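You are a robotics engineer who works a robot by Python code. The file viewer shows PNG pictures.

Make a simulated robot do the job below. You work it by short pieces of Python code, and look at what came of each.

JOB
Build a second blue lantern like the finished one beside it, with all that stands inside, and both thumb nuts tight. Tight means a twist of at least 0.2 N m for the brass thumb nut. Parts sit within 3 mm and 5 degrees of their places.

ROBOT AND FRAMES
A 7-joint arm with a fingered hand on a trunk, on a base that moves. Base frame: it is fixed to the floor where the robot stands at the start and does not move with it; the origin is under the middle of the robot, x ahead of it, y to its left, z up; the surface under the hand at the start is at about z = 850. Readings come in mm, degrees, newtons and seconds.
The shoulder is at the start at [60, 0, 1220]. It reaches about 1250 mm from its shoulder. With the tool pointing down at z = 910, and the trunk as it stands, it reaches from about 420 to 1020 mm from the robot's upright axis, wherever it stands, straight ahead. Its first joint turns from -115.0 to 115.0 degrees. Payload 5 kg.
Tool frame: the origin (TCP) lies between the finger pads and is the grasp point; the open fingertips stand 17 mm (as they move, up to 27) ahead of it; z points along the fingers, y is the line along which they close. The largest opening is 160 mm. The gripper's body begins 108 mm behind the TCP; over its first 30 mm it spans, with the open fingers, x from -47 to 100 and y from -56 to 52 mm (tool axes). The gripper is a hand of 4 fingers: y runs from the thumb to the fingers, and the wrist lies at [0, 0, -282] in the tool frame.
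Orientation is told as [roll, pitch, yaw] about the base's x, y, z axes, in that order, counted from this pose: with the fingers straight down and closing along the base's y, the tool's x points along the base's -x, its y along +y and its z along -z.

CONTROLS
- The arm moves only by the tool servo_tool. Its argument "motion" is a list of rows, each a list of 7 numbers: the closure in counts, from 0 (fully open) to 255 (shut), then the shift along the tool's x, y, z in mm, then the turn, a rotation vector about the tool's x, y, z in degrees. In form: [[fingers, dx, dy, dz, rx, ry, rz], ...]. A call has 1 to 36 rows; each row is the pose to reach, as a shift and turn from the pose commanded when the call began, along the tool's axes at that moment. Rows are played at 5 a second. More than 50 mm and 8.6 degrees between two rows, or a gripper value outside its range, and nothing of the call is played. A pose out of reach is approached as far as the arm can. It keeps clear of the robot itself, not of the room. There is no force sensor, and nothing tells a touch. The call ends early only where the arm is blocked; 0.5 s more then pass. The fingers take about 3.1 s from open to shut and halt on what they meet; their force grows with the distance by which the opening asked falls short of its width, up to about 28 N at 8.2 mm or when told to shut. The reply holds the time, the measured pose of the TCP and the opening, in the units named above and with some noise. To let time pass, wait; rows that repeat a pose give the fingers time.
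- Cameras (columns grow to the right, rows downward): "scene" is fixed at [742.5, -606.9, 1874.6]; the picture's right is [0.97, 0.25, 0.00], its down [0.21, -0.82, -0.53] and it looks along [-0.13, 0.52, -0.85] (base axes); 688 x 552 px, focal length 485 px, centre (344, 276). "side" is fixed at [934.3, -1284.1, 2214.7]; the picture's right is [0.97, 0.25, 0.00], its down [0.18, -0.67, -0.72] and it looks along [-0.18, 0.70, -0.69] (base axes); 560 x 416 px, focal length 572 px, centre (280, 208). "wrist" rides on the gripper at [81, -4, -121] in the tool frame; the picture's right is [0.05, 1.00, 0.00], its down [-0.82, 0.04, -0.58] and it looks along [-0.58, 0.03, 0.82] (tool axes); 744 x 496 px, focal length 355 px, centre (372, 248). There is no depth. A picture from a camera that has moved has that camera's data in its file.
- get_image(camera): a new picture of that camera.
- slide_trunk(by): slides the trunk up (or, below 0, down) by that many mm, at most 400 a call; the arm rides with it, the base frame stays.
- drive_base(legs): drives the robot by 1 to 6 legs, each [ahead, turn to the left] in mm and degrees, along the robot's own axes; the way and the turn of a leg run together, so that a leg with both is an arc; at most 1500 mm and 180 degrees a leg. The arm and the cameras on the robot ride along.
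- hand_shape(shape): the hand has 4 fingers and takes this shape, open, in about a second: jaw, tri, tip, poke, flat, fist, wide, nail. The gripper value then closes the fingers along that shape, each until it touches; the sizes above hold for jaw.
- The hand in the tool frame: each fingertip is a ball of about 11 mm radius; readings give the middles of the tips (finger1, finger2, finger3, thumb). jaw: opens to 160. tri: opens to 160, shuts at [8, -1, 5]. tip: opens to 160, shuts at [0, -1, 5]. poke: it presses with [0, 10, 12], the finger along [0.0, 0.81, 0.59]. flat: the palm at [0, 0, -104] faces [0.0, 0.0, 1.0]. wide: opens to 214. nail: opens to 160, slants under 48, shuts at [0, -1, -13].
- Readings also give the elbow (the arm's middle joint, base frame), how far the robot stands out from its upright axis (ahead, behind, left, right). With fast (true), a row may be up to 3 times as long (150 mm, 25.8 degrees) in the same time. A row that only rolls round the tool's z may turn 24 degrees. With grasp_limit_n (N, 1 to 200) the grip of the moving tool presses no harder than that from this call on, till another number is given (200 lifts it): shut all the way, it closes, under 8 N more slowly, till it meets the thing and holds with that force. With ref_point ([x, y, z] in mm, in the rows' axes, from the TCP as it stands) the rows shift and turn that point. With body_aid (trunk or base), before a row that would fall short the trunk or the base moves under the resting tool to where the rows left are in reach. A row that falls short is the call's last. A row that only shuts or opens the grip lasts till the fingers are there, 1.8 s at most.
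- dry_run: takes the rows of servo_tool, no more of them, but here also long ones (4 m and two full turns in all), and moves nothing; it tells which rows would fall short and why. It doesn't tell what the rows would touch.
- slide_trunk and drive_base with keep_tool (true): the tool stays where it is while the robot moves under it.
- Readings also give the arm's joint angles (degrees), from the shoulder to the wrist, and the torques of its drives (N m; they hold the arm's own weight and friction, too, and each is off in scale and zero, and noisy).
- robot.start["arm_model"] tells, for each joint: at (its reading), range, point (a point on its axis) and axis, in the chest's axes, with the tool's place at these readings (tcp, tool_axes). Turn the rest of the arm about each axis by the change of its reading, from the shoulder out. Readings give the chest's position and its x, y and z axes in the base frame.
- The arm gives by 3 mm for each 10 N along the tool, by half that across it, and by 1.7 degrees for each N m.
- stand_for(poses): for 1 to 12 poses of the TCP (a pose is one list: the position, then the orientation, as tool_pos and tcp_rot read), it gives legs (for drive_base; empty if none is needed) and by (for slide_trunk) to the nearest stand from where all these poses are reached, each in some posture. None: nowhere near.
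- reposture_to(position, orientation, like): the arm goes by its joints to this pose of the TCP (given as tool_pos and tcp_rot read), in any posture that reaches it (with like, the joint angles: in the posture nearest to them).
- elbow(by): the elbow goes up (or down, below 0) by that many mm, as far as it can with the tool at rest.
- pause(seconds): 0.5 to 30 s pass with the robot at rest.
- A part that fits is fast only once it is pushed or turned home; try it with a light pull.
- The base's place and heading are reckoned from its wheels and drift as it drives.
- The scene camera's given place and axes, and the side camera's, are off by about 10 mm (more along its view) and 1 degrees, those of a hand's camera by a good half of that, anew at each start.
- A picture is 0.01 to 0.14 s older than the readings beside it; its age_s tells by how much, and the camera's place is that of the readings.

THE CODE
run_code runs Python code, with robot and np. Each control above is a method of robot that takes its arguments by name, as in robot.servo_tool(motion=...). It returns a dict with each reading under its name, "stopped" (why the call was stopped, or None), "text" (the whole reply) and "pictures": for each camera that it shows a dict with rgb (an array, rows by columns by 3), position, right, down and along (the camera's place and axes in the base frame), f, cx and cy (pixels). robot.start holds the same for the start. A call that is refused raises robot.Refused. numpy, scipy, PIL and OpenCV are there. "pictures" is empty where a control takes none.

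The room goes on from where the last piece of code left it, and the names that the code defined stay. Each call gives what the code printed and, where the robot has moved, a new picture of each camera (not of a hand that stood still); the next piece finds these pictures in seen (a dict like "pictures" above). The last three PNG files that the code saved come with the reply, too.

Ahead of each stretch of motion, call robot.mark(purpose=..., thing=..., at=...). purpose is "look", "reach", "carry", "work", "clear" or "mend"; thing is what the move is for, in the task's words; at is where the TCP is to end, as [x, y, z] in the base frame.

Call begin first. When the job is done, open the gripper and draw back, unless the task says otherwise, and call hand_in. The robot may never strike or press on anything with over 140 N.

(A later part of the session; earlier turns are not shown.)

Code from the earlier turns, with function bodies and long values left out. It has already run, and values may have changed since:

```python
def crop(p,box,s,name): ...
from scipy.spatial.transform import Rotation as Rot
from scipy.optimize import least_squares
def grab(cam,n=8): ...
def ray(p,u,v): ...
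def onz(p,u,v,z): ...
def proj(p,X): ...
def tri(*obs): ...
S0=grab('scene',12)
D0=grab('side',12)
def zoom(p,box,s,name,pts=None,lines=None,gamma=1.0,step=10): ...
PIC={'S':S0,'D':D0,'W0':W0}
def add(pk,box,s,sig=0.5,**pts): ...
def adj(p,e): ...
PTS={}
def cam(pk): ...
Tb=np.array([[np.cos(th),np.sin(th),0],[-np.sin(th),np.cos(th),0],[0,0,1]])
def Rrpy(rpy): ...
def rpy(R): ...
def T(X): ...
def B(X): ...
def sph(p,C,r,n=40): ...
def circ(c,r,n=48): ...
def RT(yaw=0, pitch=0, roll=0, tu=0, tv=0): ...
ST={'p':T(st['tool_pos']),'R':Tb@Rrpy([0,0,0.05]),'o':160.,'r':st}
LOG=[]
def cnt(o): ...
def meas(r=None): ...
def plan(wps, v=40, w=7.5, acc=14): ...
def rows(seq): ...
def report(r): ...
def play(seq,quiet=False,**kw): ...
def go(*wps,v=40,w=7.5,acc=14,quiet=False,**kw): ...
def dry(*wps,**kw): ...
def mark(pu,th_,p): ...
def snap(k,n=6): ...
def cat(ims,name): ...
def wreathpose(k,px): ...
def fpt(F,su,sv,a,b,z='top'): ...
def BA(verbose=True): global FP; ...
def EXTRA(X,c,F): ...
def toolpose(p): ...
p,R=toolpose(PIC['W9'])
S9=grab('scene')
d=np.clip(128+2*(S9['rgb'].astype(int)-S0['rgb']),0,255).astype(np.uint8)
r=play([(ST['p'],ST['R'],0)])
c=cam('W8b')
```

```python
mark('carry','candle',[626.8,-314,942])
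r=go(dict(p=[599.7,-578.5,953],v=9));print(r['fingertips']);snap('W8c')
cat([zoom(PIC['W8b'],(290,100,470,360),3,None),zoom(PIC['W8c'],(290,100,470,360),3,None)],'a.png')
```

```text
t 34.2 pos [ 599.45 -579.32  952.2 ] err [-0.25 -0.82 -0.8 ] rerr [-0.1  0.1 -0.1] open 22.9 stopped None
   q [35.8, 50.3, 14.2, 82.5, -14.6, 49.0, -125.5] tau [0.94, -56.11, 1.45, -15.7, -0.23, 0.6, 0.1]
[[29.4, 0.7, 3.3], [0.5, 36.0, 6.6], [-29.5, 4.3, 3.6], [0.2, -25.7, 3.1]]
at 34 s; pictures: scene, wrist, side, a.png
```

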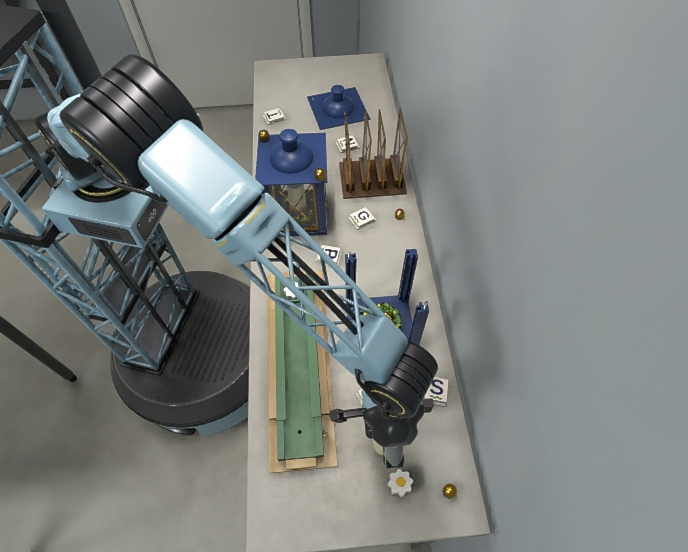

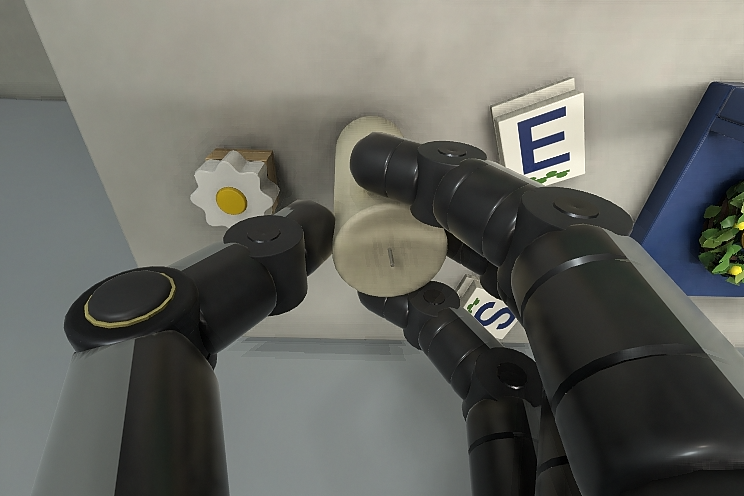

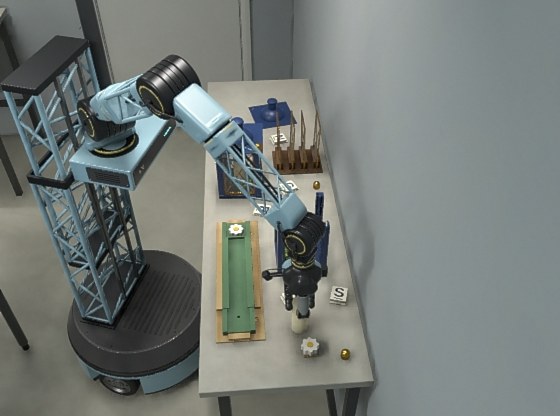

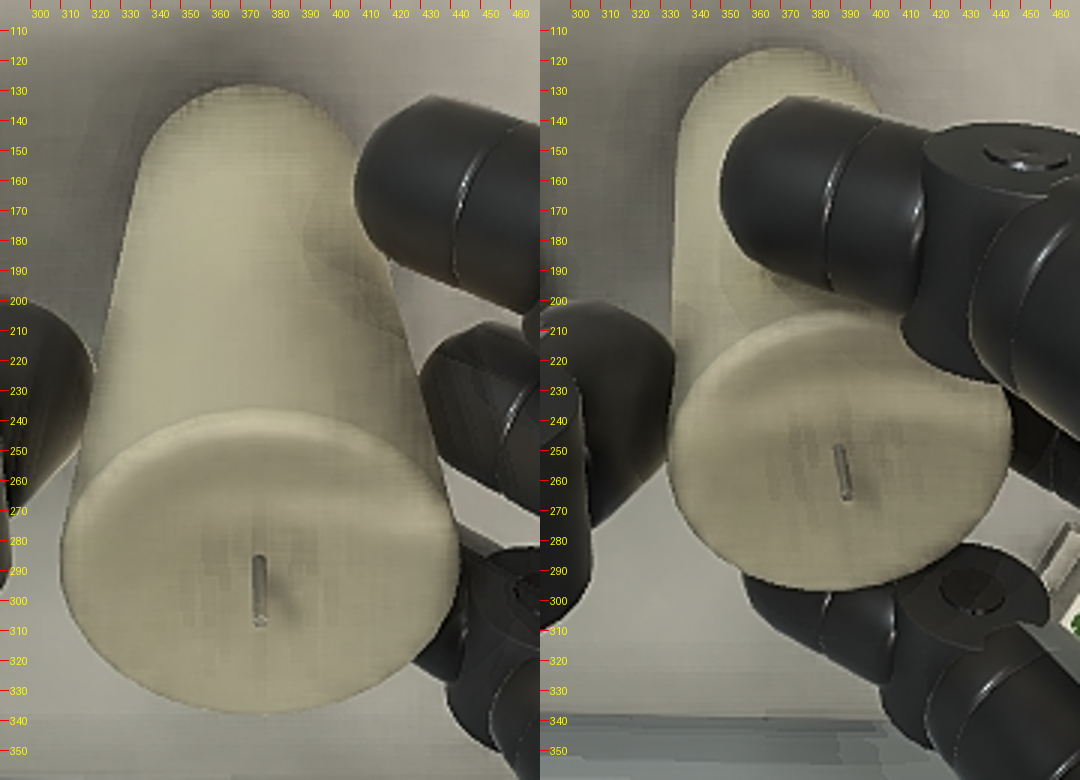

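```python
def dist_poly(Q,P):
    A=P[:-1][None];Bv=(P[1:]-P[:-1])[None];Q=np.asarray(Q,float)[:,None]
    t=np.clip(((Q-A)*Bv).sum(-1)/np.maximum((Bv*Bv).sum(-1),1e-12),0,1);d=Q-A-t[...,None]*Bv;n=np.linalg.norm(d,axis=-1);i=n.argmin(1);k=np.arange(len(i))
    cr=Bv[0,i,0]*d[k,i,1]-Bv[0,i,1]*d[k,i,0];return n[k,i]*np.sign(cr)
def cylcurves(c,x,r,L):
    Rr=Rot.from_rotvec(np.radians([x[3],x[4],0])).as_matrix();t=np.linspace(0,2*np.pi,120);ring=np.c_[r*np.cos(t),r*np.sin(t),0*t]
    top=proj(c,(ring@Rr.T+x[:3])@Tb);bot=proj(c,((ring-[0,0,L])@Rr.T+x[:3])@Tb)
    from scipy.spatial import ConvexHull
    al=np.r_[top,bot];h=ConvexHull(al).vertices;return top,al[np.r_[h,h[0]]]
def fitcyl(k,toppts,outpts,x0,r=None,L=None,fix=False):
    c=cam(k)
    def f(x):
        rr=r if r else x[5];LL=L if L else x[2]-851.4
        top,hull=cylcurves(c,x,rr,LL);return np.r_[dist_poly(toppts,top),dist_poly(outpts,hull),x[3:5]*(10 if fix else 0.01),(x[5]-22)*.01]
    s=least_squares(f,np.r_[x0,0,0,22.],diff_step=None);x=s.x;rr=r if r else x[5];LL=L if L else x[2]-851.4
    bot=x[:3]+Rot.from_rotvec(np.radians([x[3],x[4],0])).apply([0,0,-LL]);print(k,x,'bottom',bot,'res',np.abs(s.fun).max());return x,cylcurves(c,x,rr,LL)
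tp=np.array([(60,565),(258,409),(460,560),(258,713),(120,665),(400,668)])/3+[290,100];op=np.array([(250,85),(200,98),(300,97),(141,160),(115,280),(405,310),(440,460)])/3+[290,100]
x,cv=fitcyl('W8b',tp,op,[599,-579,959],fix=True);CR,CL=x[5],x[2]-851.4
a=zoom(PIC['W8b'],(290,100,470,360),4,None,lines=cv)
tp=(np.array([(667,450),(840,311),(1012,440),(835,591),(720,552),(960,542)])-[540,0])/3+[290,100];op=(np.array([(783,47),(720,68),(850,68),(680,135),(674,230),(672,320)])-[540,0])/3+[290,100]
x,cv=fitcyl('W8c',tp,op,[599,-575,965],r=CR,L=CL);print(toolpose(PIC['W8c'])[0])
cat([a,zoom(PIC['W8c'],(290,100,470,360),4,None,lines=cv)],'a.png')
S8=grab('scene');D8=grab('side')
Rr=Rot.from_rotvec(np.radians([x[3],x[4],0]))
cat([zoom(S8,(360,400,420,470),8,None,lines=cylcurves(cam('S'),x,CR,CL)[1:]),zoom(D8,(280,285,325,345),10,None,lines=cylcurves(cam('D'),x,CR,CL)[1:]),zoom(D0,(280,285,325,345),10,None)],'b.png')
```

```text
W8b [ 599.38 -580.56  958.     -0.      0.02   22.04] bottom [ 599.35 -580.56  851.4 ] res 1.3973229007275787
W8c [ 600.81 -574.44  961.68   -3.77    1.03   22.  ] bottom [ 598.9  -581.45  855.33] res 1.321693314512736
[ 599.3  -580.28  953.11]
at 34 s; pictures: a.png, b.png
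```

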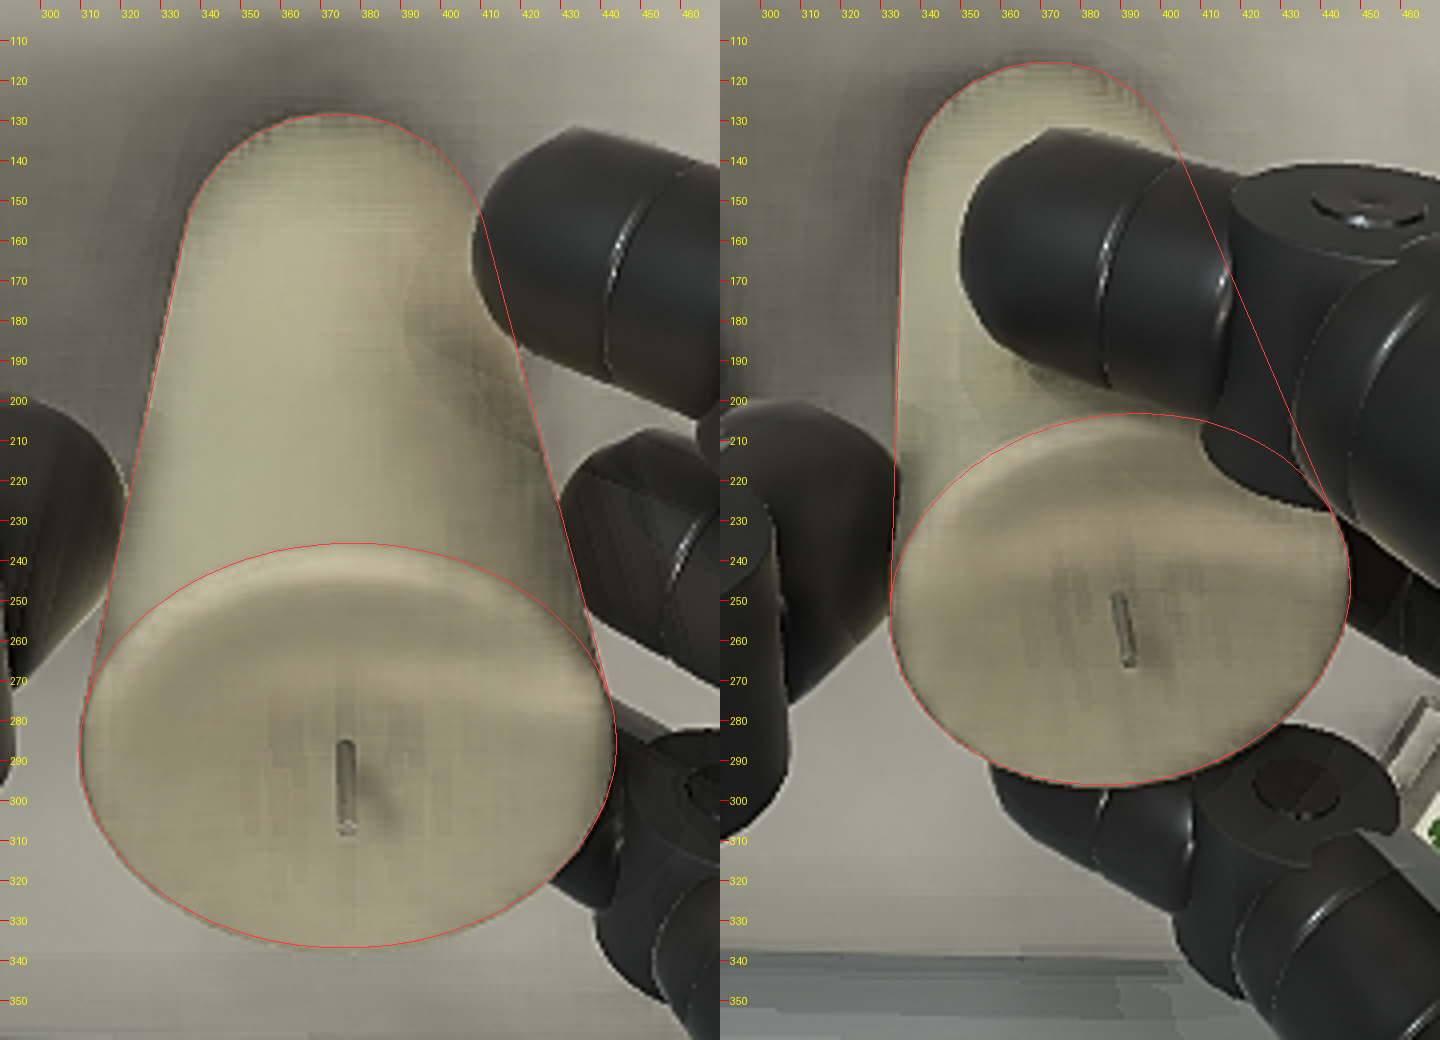

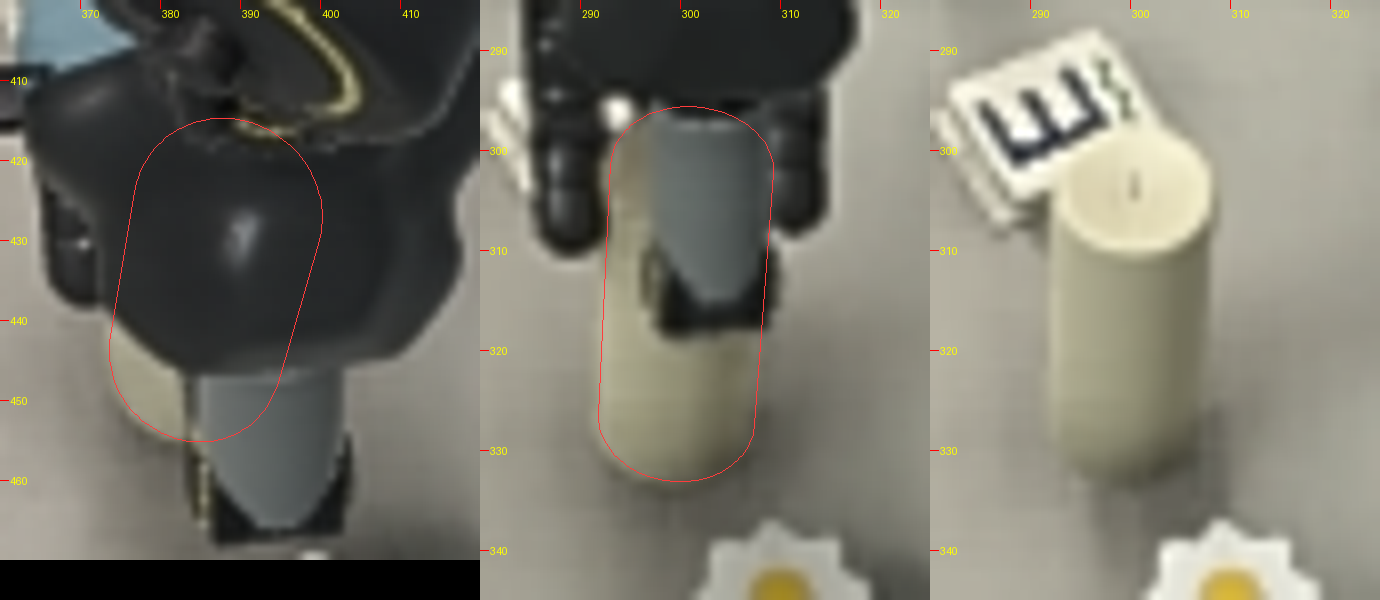

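```python
r=go(dict(p=[600,-578,983],v=12));print(r['fingertips']);snap('W8d')
cat([zoom(PIC['W8c'],(290,100,470,360),3,None),zoom(PIC['W8d'],(290,100,470,360),3,None)],'a.png')
```

```text
t 36.2 pos [ 599.1 -579.1  983.7] err [-0.9 -1.1  0.7] rerr [-0.1  0.1 -0.1] open 19.5 stopped None
   q [36.1, 48.2, 14.7, 82.3, -14.2, 51.3, -125.7] tau [1.44, -54.83, 1.96, -17.66, -0.31, 0.46, 0.22]
[[29.7, -1.0, 4.2], [0.5, 36.0, 6.6], [-30.3, -0.2, 2.7], [-0.6, -24.5, 3.1]]
at 36 s; pictures: scene, wrist, side, a.png
```

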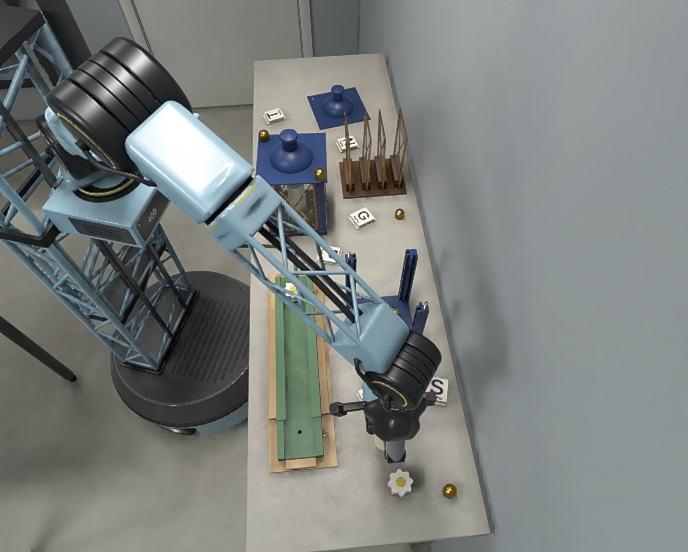

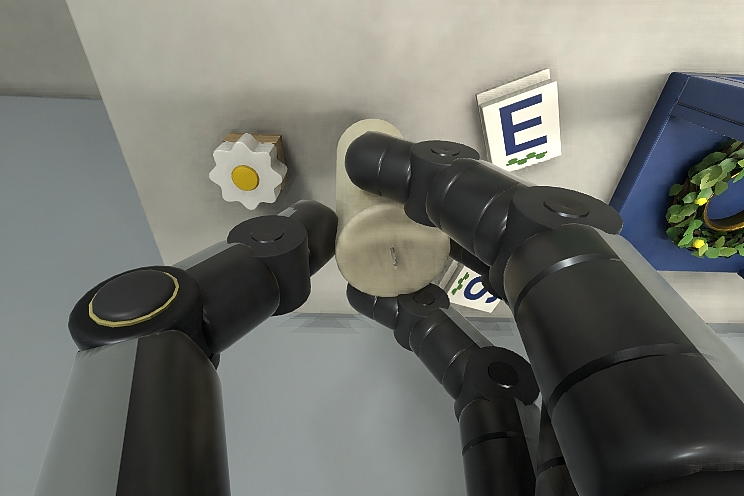

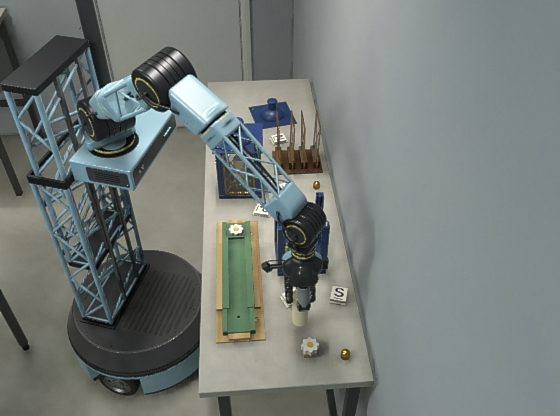

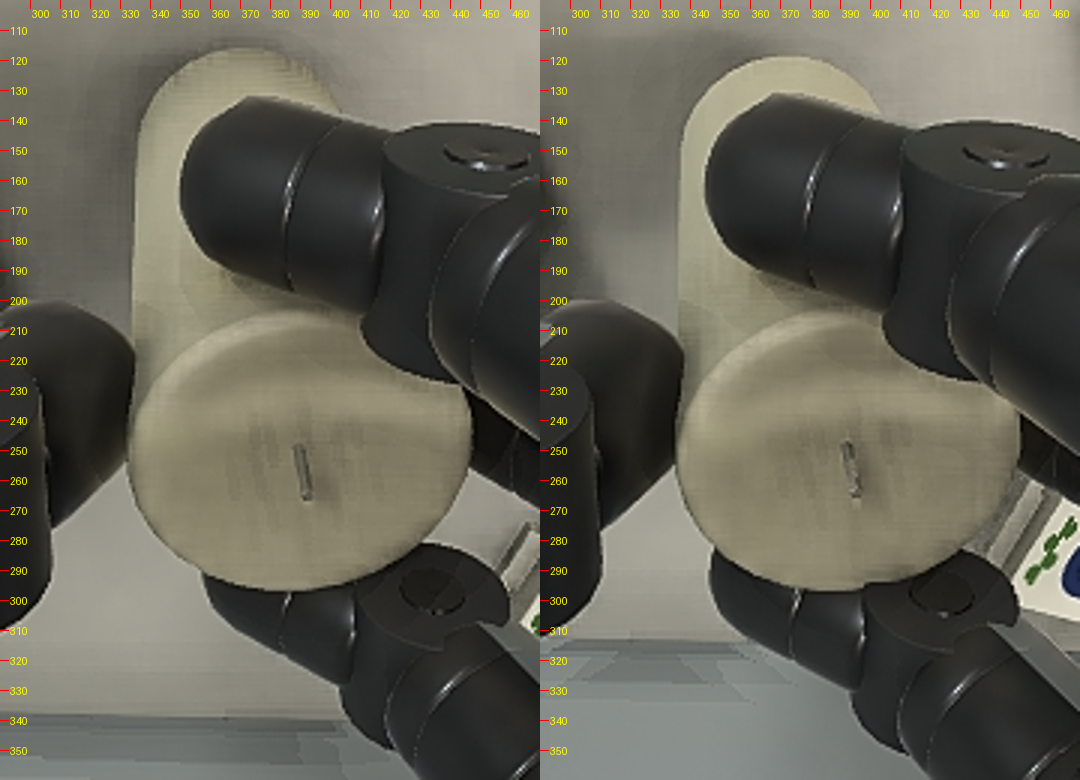

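```python
mark('carry','candle',[626.4,-319.6,964])
r=go(dict(p=[622,-540,1118],r=70),dict(p=[626.4,-319.6,1115],r=35,R=RT(-.4,tu=3.8)),dict(p=[626.4,-319.6,982],v=30),v=34);snap('W10');print(r['fingertips'])
c=cam('W10');p,R=toolpose(PIC['W10']);print(p)
zoom(PIC['W10'],(290,70,470,320),5,'a.png',gamma=.8,step=20,lines=[proj(c,circ(np.array([626.5,-314.3,877.5]),r_)) for r_ in (23,26.5)])
```

```text
t 40.0 pos [ 626.2  -319.79  981.7 ] err [-0.2  -0.19 -0.3 ] rerr [ 0.1   0.07 -0.3 ] open 18.8 stopped None
   q [23.6, 37.7, 17.5, 105.0, -10.9, 41.0, -109.4] tau [1.09, -47.59, 0.51, -14.69, -0.18, 0.34, -0.01]
[[30.1, 0.1, 4.6], [0.3, 37.3, 7.8], [-30.3, 1.1, 4.6], [-0.6, -24.5, 3.1]]
[ 626.68 -320.27  980.55]
at 40 s; pictures: scene, wrist, side, a.png
```

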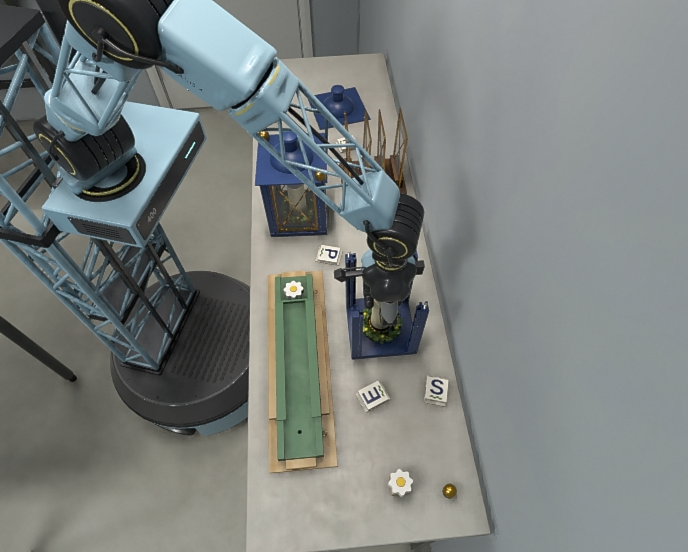

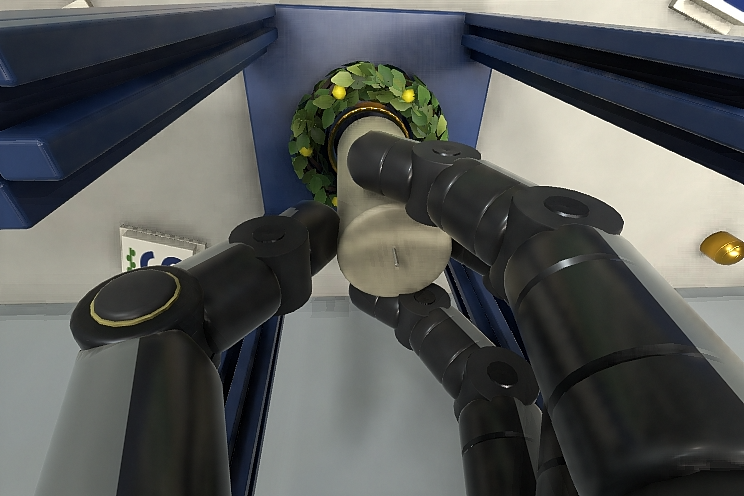

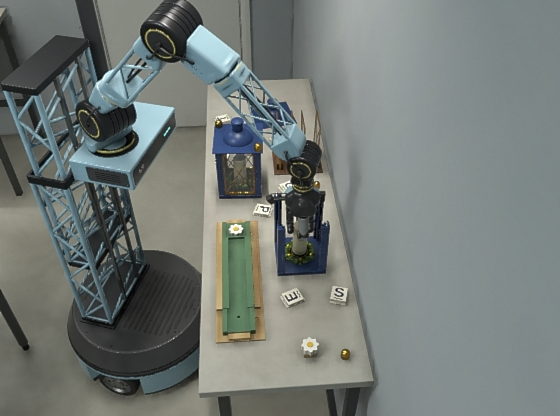

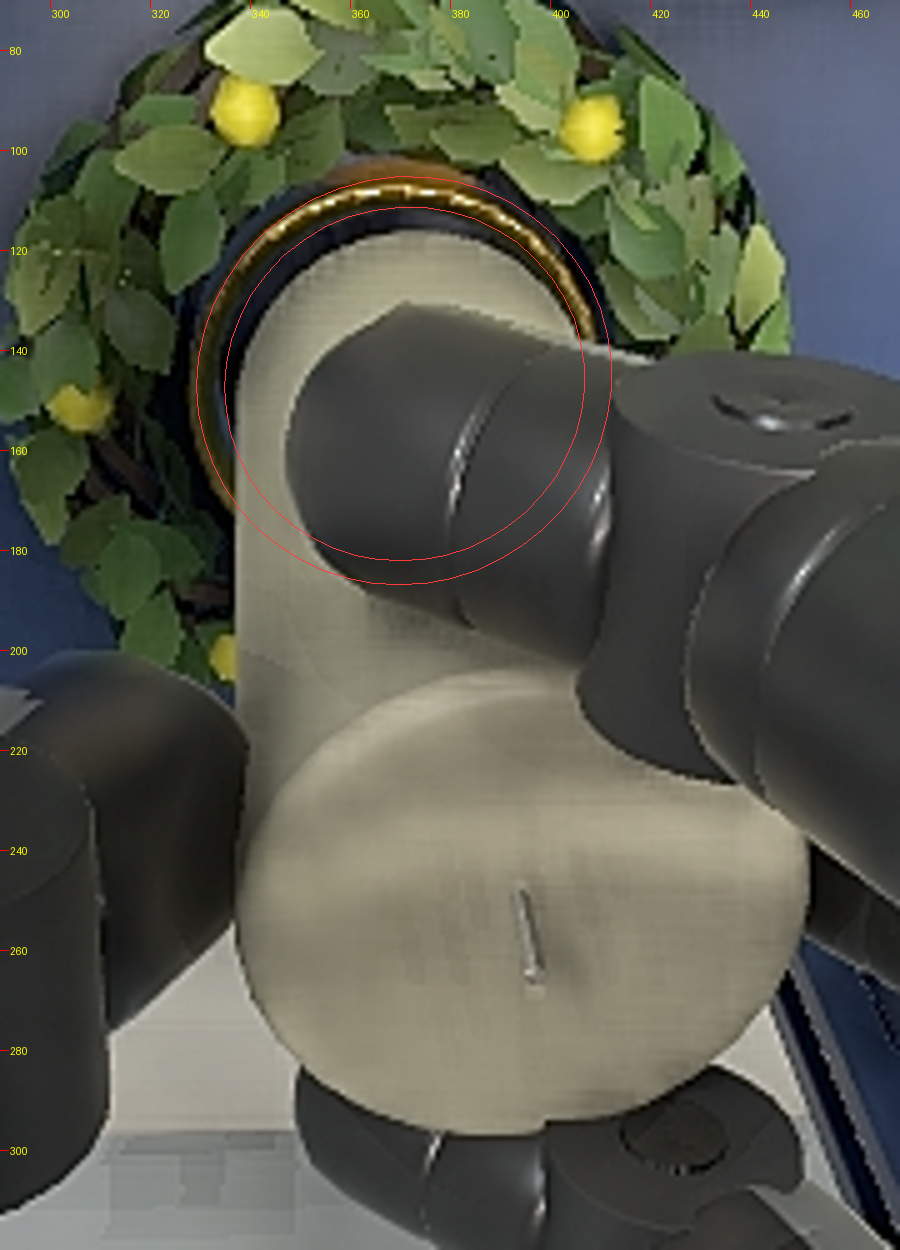

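```python
tp=np.array([(236,910),(530,668),(810,890),(480,1136),(300,1063),(700,1070),(340,735)])/5+[290,70];op=np.array([(415,229),(320,255),(505,255),(565,320),(260,320),(238,400),(236,520),(237,650)])/5+[290,70]
x,cv=fitcyl('W10',tp,op,[626,-314,990],r=CR,L=CL)
c=cam('W10')
Q=np.array([T(onz(c,290+x_/5,70+y_/5,877.8)) for x_,y_ in[(400,191),(300,216),(235,285),(205,385),(222,475),(500,220),(560,275),(588,330)]])
s=least_squares(lambda x:np.r_[np.linalg.norm(Q[:,:2]-x[:2],axis=1)-x[2],(x[2]-24.6)],[626,-315,25]);print(s.x,s.fun)
zoom(PIC['W10'],(290,70,470,320),5,'a.png',gamma=.8,step=20,lines=cv)
```

```text
W10 [ 628.03 -313.33  990.     -0.3     0.74   22.  ] bottom [ 626.65 -313.9   883.41] res 0.6288770700277946
[ 626.55 -315.18   24.85] [ 0.09  0.38 -0.21 -0.25  0.31 -0.2  -0.09  0.23  0.25]
at 40 s; pictures: a.png
```

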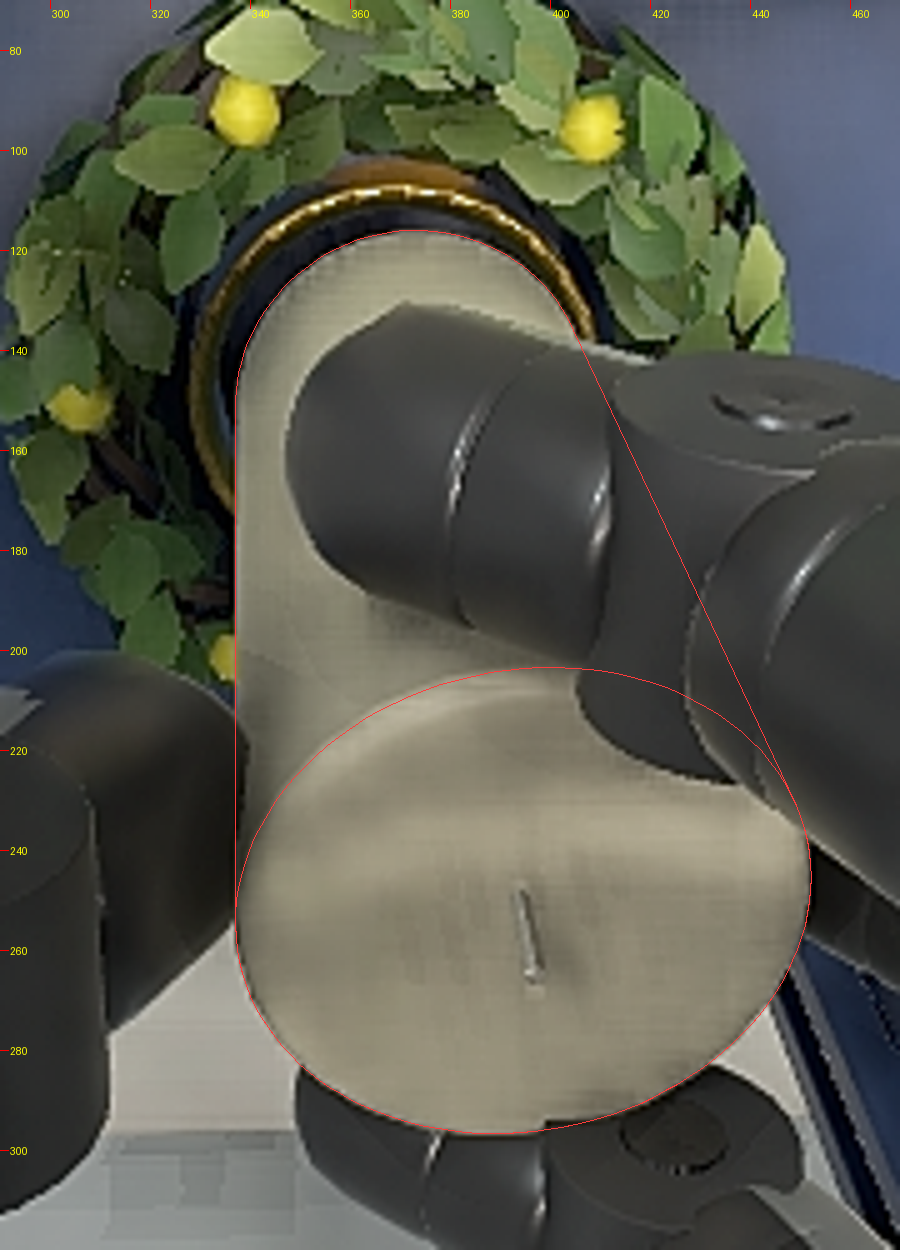

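```python
r=go(dict(p=[626.3,-320.9,979],v=5),dict(p=[626.3,-320.9,964],v=6));snap('W11');print(r['fingertips'])
c=cam('W11');p,R=toolpose(PIC['W11']);print(p)
cat([zoom(PIC['W10'],(290,70,470,320),4,None,gamma=.8,step=20),zoom(PIC['W11'],(290,70,470,320),4,None,gamma=.8,step=20,lines=[proj(c,circ(np.array([626.5,-314.8,877.5]),r_)) for r_ in (23,26.5)])],'a.png')
```

```text
t 41.3 pos [ 625.9  -321.91  964.9 ] err [-0.4  -1.01  0.9 ] rerr [ 0.1  -0.03 -0.3 ] open 18.3 stopped None
   q [23.4, 39.1, 17.1, 105.0, -11.5, 39.6, -109.2] tau [1.26, -45.21, 1.1, -13.88, -0.18, 0.41, 0.1]
[[30.1, 0.1, 4.6], [0.3, 37.3, 7.8], [-29.7, 0.6, 5.2], [-0.4, -22.5, 2.7]]
[ 626.31 -322.27  964.86]
at 41 s; pictures: scene, wrist, side, a.png
```

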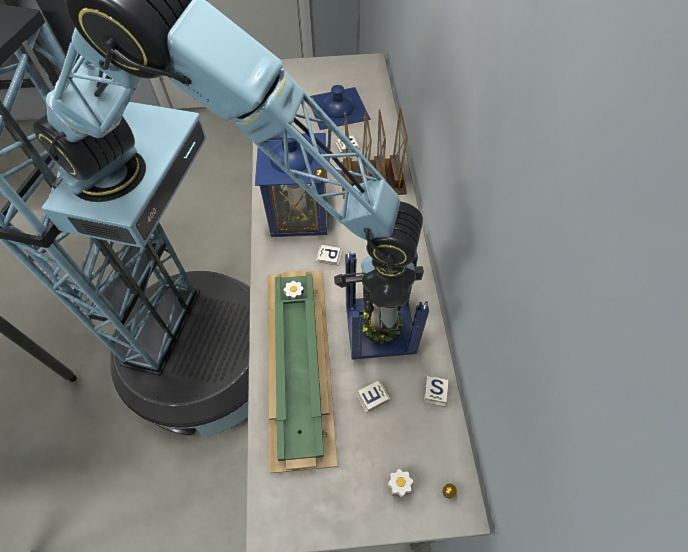

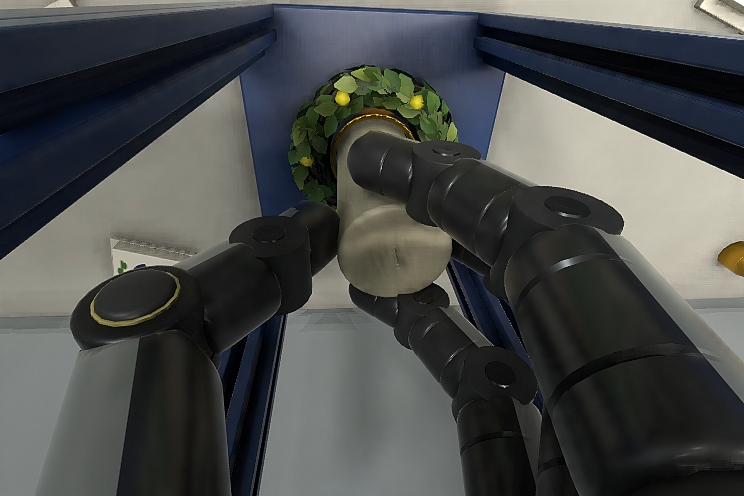

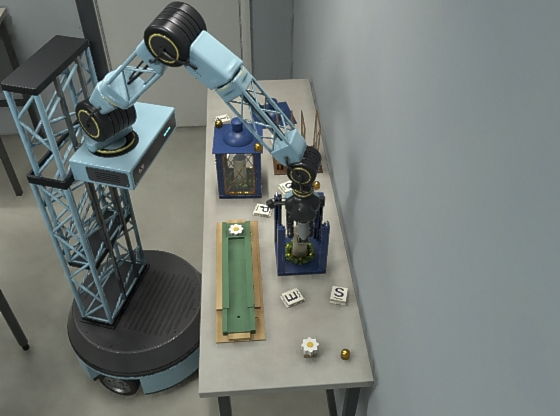

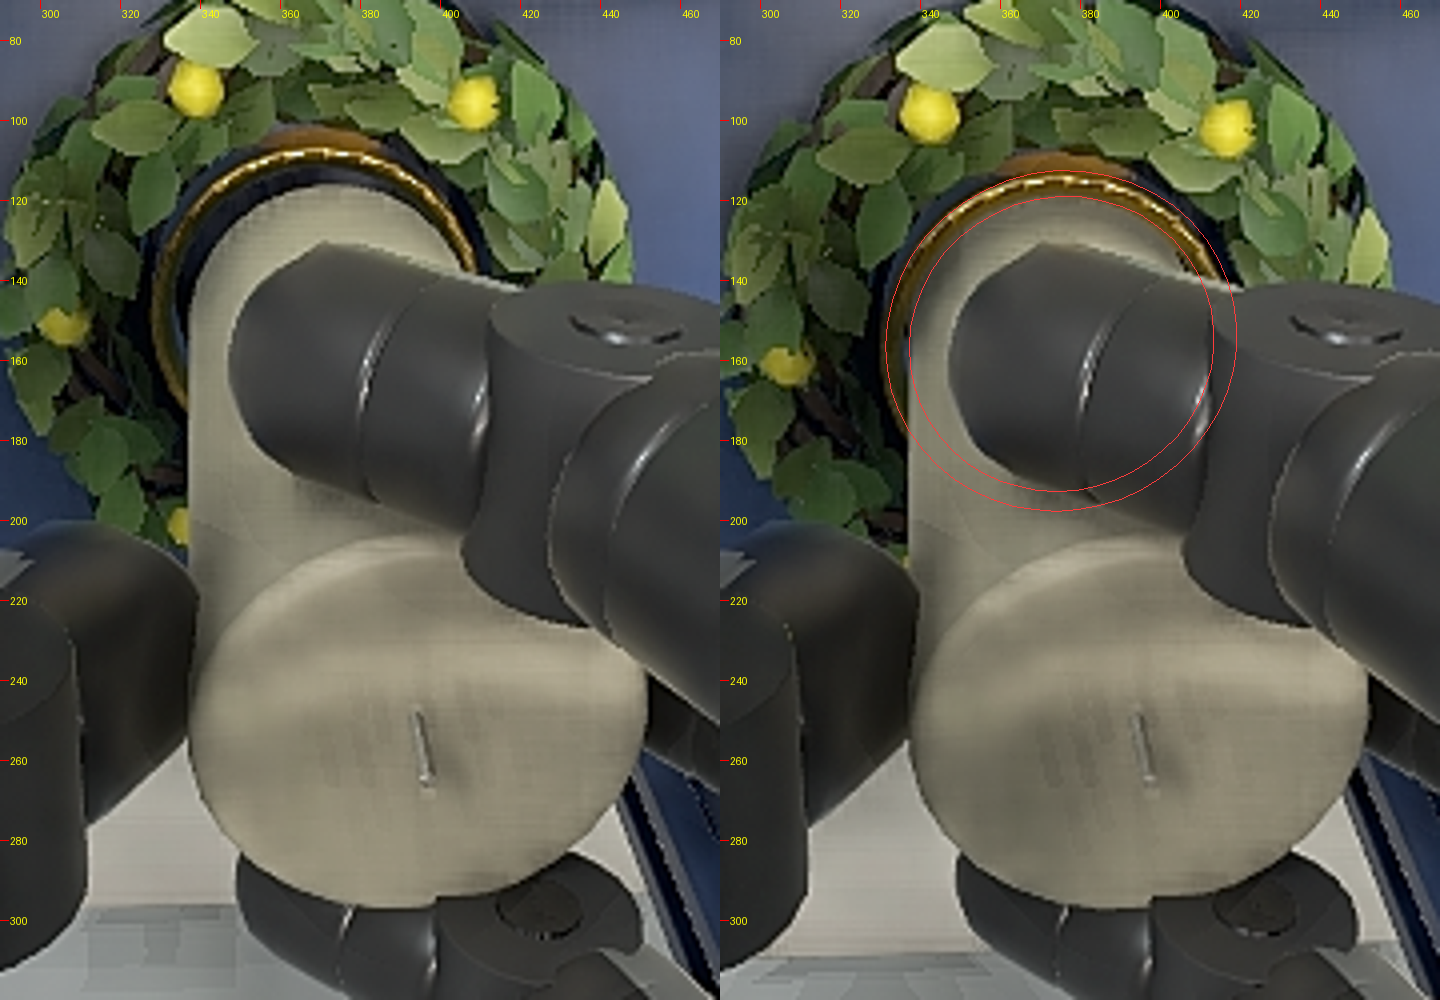

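```python
for n in['p1n','p1f','p2n','p2f','p3n','p3f','p4n','p4f','kFL','kBL']:print(n,T(PTS[n]))
RP=RT(-90.6,tv=-6)
mark('clear','candle',[626.3,-321,1110])
r=play([(ST['p'],ST['R'],68)]);print(r['fingertips']);snap('W12')
if r['opening']>55:
    mark('reach','pane',[592,162,1034])
    wps=[dict(p=[626.3,-320.9,1000],v=20),dict(p=[626,-320,1135],r=50,o=60),dict(p=[586,162,1130],r=35,R=RP,o=26),dict(p=[586,162,1092])]
    dry(*wps);r=go(*wps);snap('W13');print(r['fingertips'])
    zoom(PIC['W12'],(290,70,470,320),4,'a.png',gamma=.8,step=20)
    zoom(PIC['W13'],(230,20,560,360),4,'b.png',gamma=.8,step=20,pts=proj(cam('W13'),[PTS[n] for n in['p1n','p1f','p2n','p2f','p3n','p3f','kFL','kBL']]))
```

```text
p1n [ 593.19  103.86 1046.82]
p1f [ 594.48  215.84 1046.93]
p2n [ 646.51  102.77 1049.21]
p2f [ 649.38  217.27 1045.  ]
p3n [ 681.75  103.89 1049.5 ]
p3f [ 684.41  216.56 1046.07]
p4n [ 736.79  102.96 1048.18]
p4f [ 739.04  216.55 1045.51]
kFL [576.33  90.66 854.7 ]
kBL [576.39 228.73 856.54]
t 43.2 pos [ 626.42 -320.08  965.1 ] err [0.12 0.82 1.1 ] rerr [ 0.1  -0.03 -0.3 ] open 77.6 stopped None
   q [23.4, 39.2, 17.1, 105.0, -11.5, 39.5, -109.2] tau [0.24, -44.84, 1.05, -14.93, -0.34, 0.46, 0.14]
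[[29.8, 47.7, 6.1], [-0.1, 59.8, 7.1], [-30.5, 47.8, 5.6], [-0.6, -48.5, 4.3]]
21 every row is in reach
fingertips at the last pose, as now bent (base frame): [[535.0, 386.0, 1091.0], [557.0, 362.0, 1092.0], [554.0, 329.0, 1090.0], [456.0, 329.0, 1083.0]]
t 48.5 pos [ 587.72  161.56 1092.2 ] err [ 1.72 -0.44  0.2 ] rerr [0.14 0.1  0.2 ] open 24.8 stopped None
   q [-26.7, 17.7, 13.9, 120.3, -10.1, 37.2, 29.0] tau [1.52, -33.9, -0.69, -15.72, -0.34, 0.05, 0.14]
[[30.1, 24.4, 7.0], [0.4, 23.7, 6.1], [-30.5, 24.3, 6.9], [-0.4, -24.9, 3.6]]
at 49 s; pictures: scene, wrist, side, a.png, b.png
```

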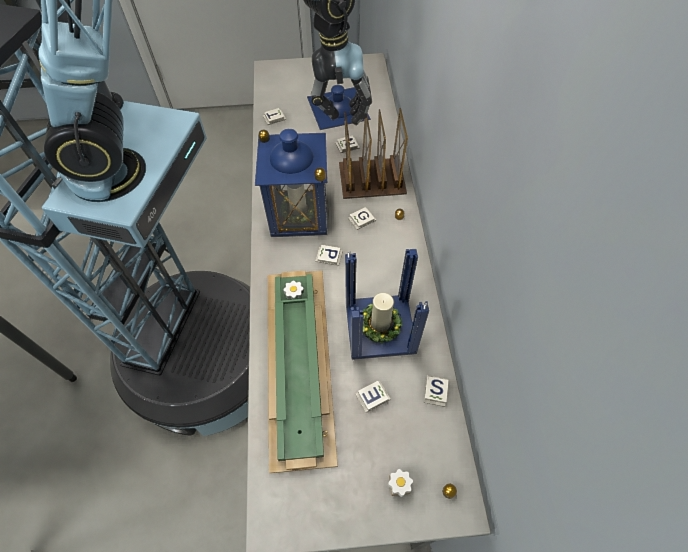

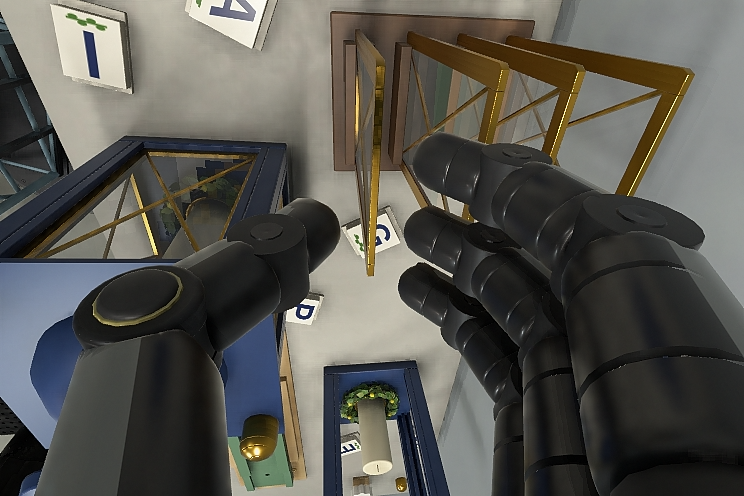

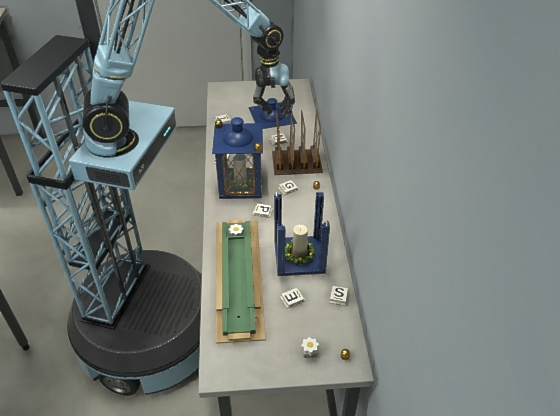

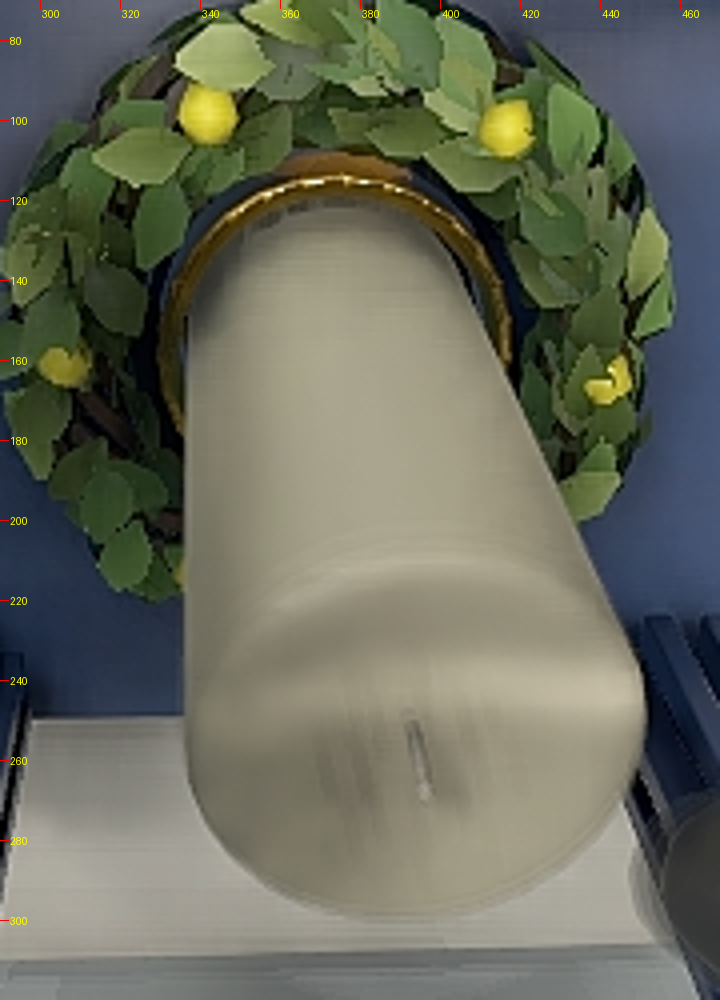

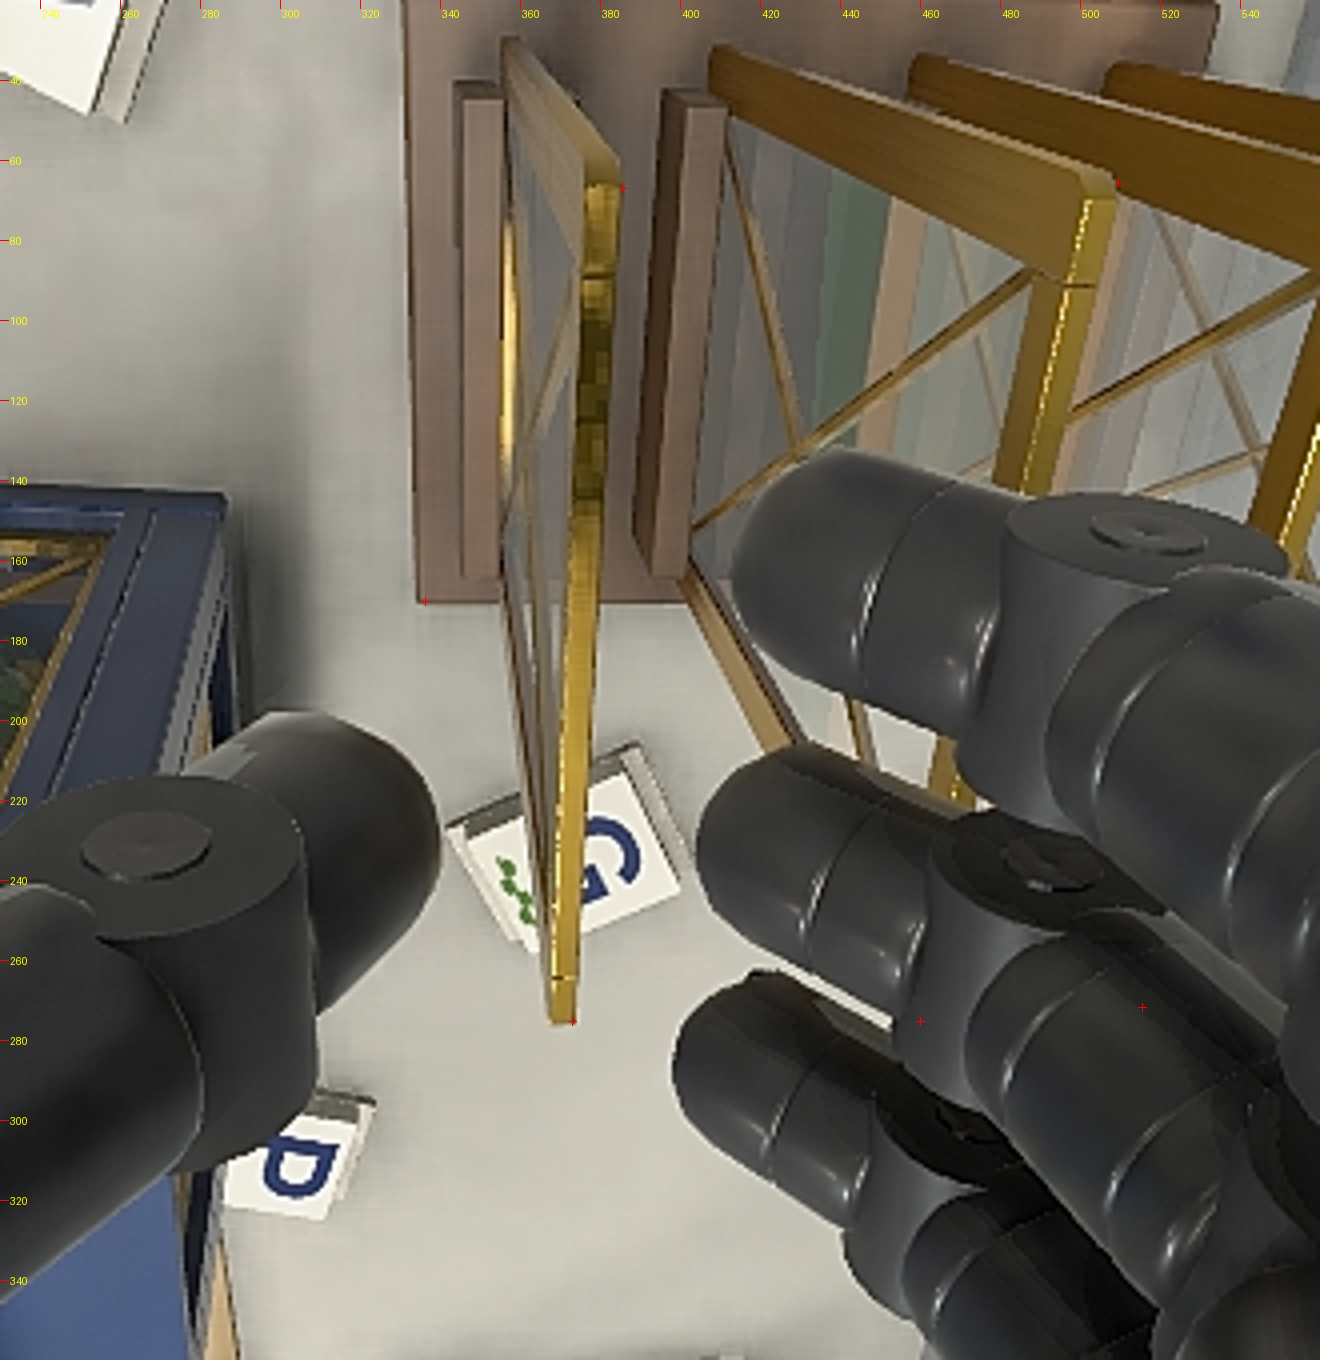

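```python
W13=PIC['W13']
zoom(W13,(0,125,300,275),5,'a.png',gamma=.6,step=20)
zoom(W13,(320,0,710,130),4,'b.png',gamma=.8,step=20)
zoom(W13,(220,350,450,496),6,'c.png',gamma=.7,step=20,pts=proj(cam('W13'),[PTS[n] for n in['bBL','bBR','nut2']]))
```

```text
at 49 s; pictures: a.png, b.png, c.png
```

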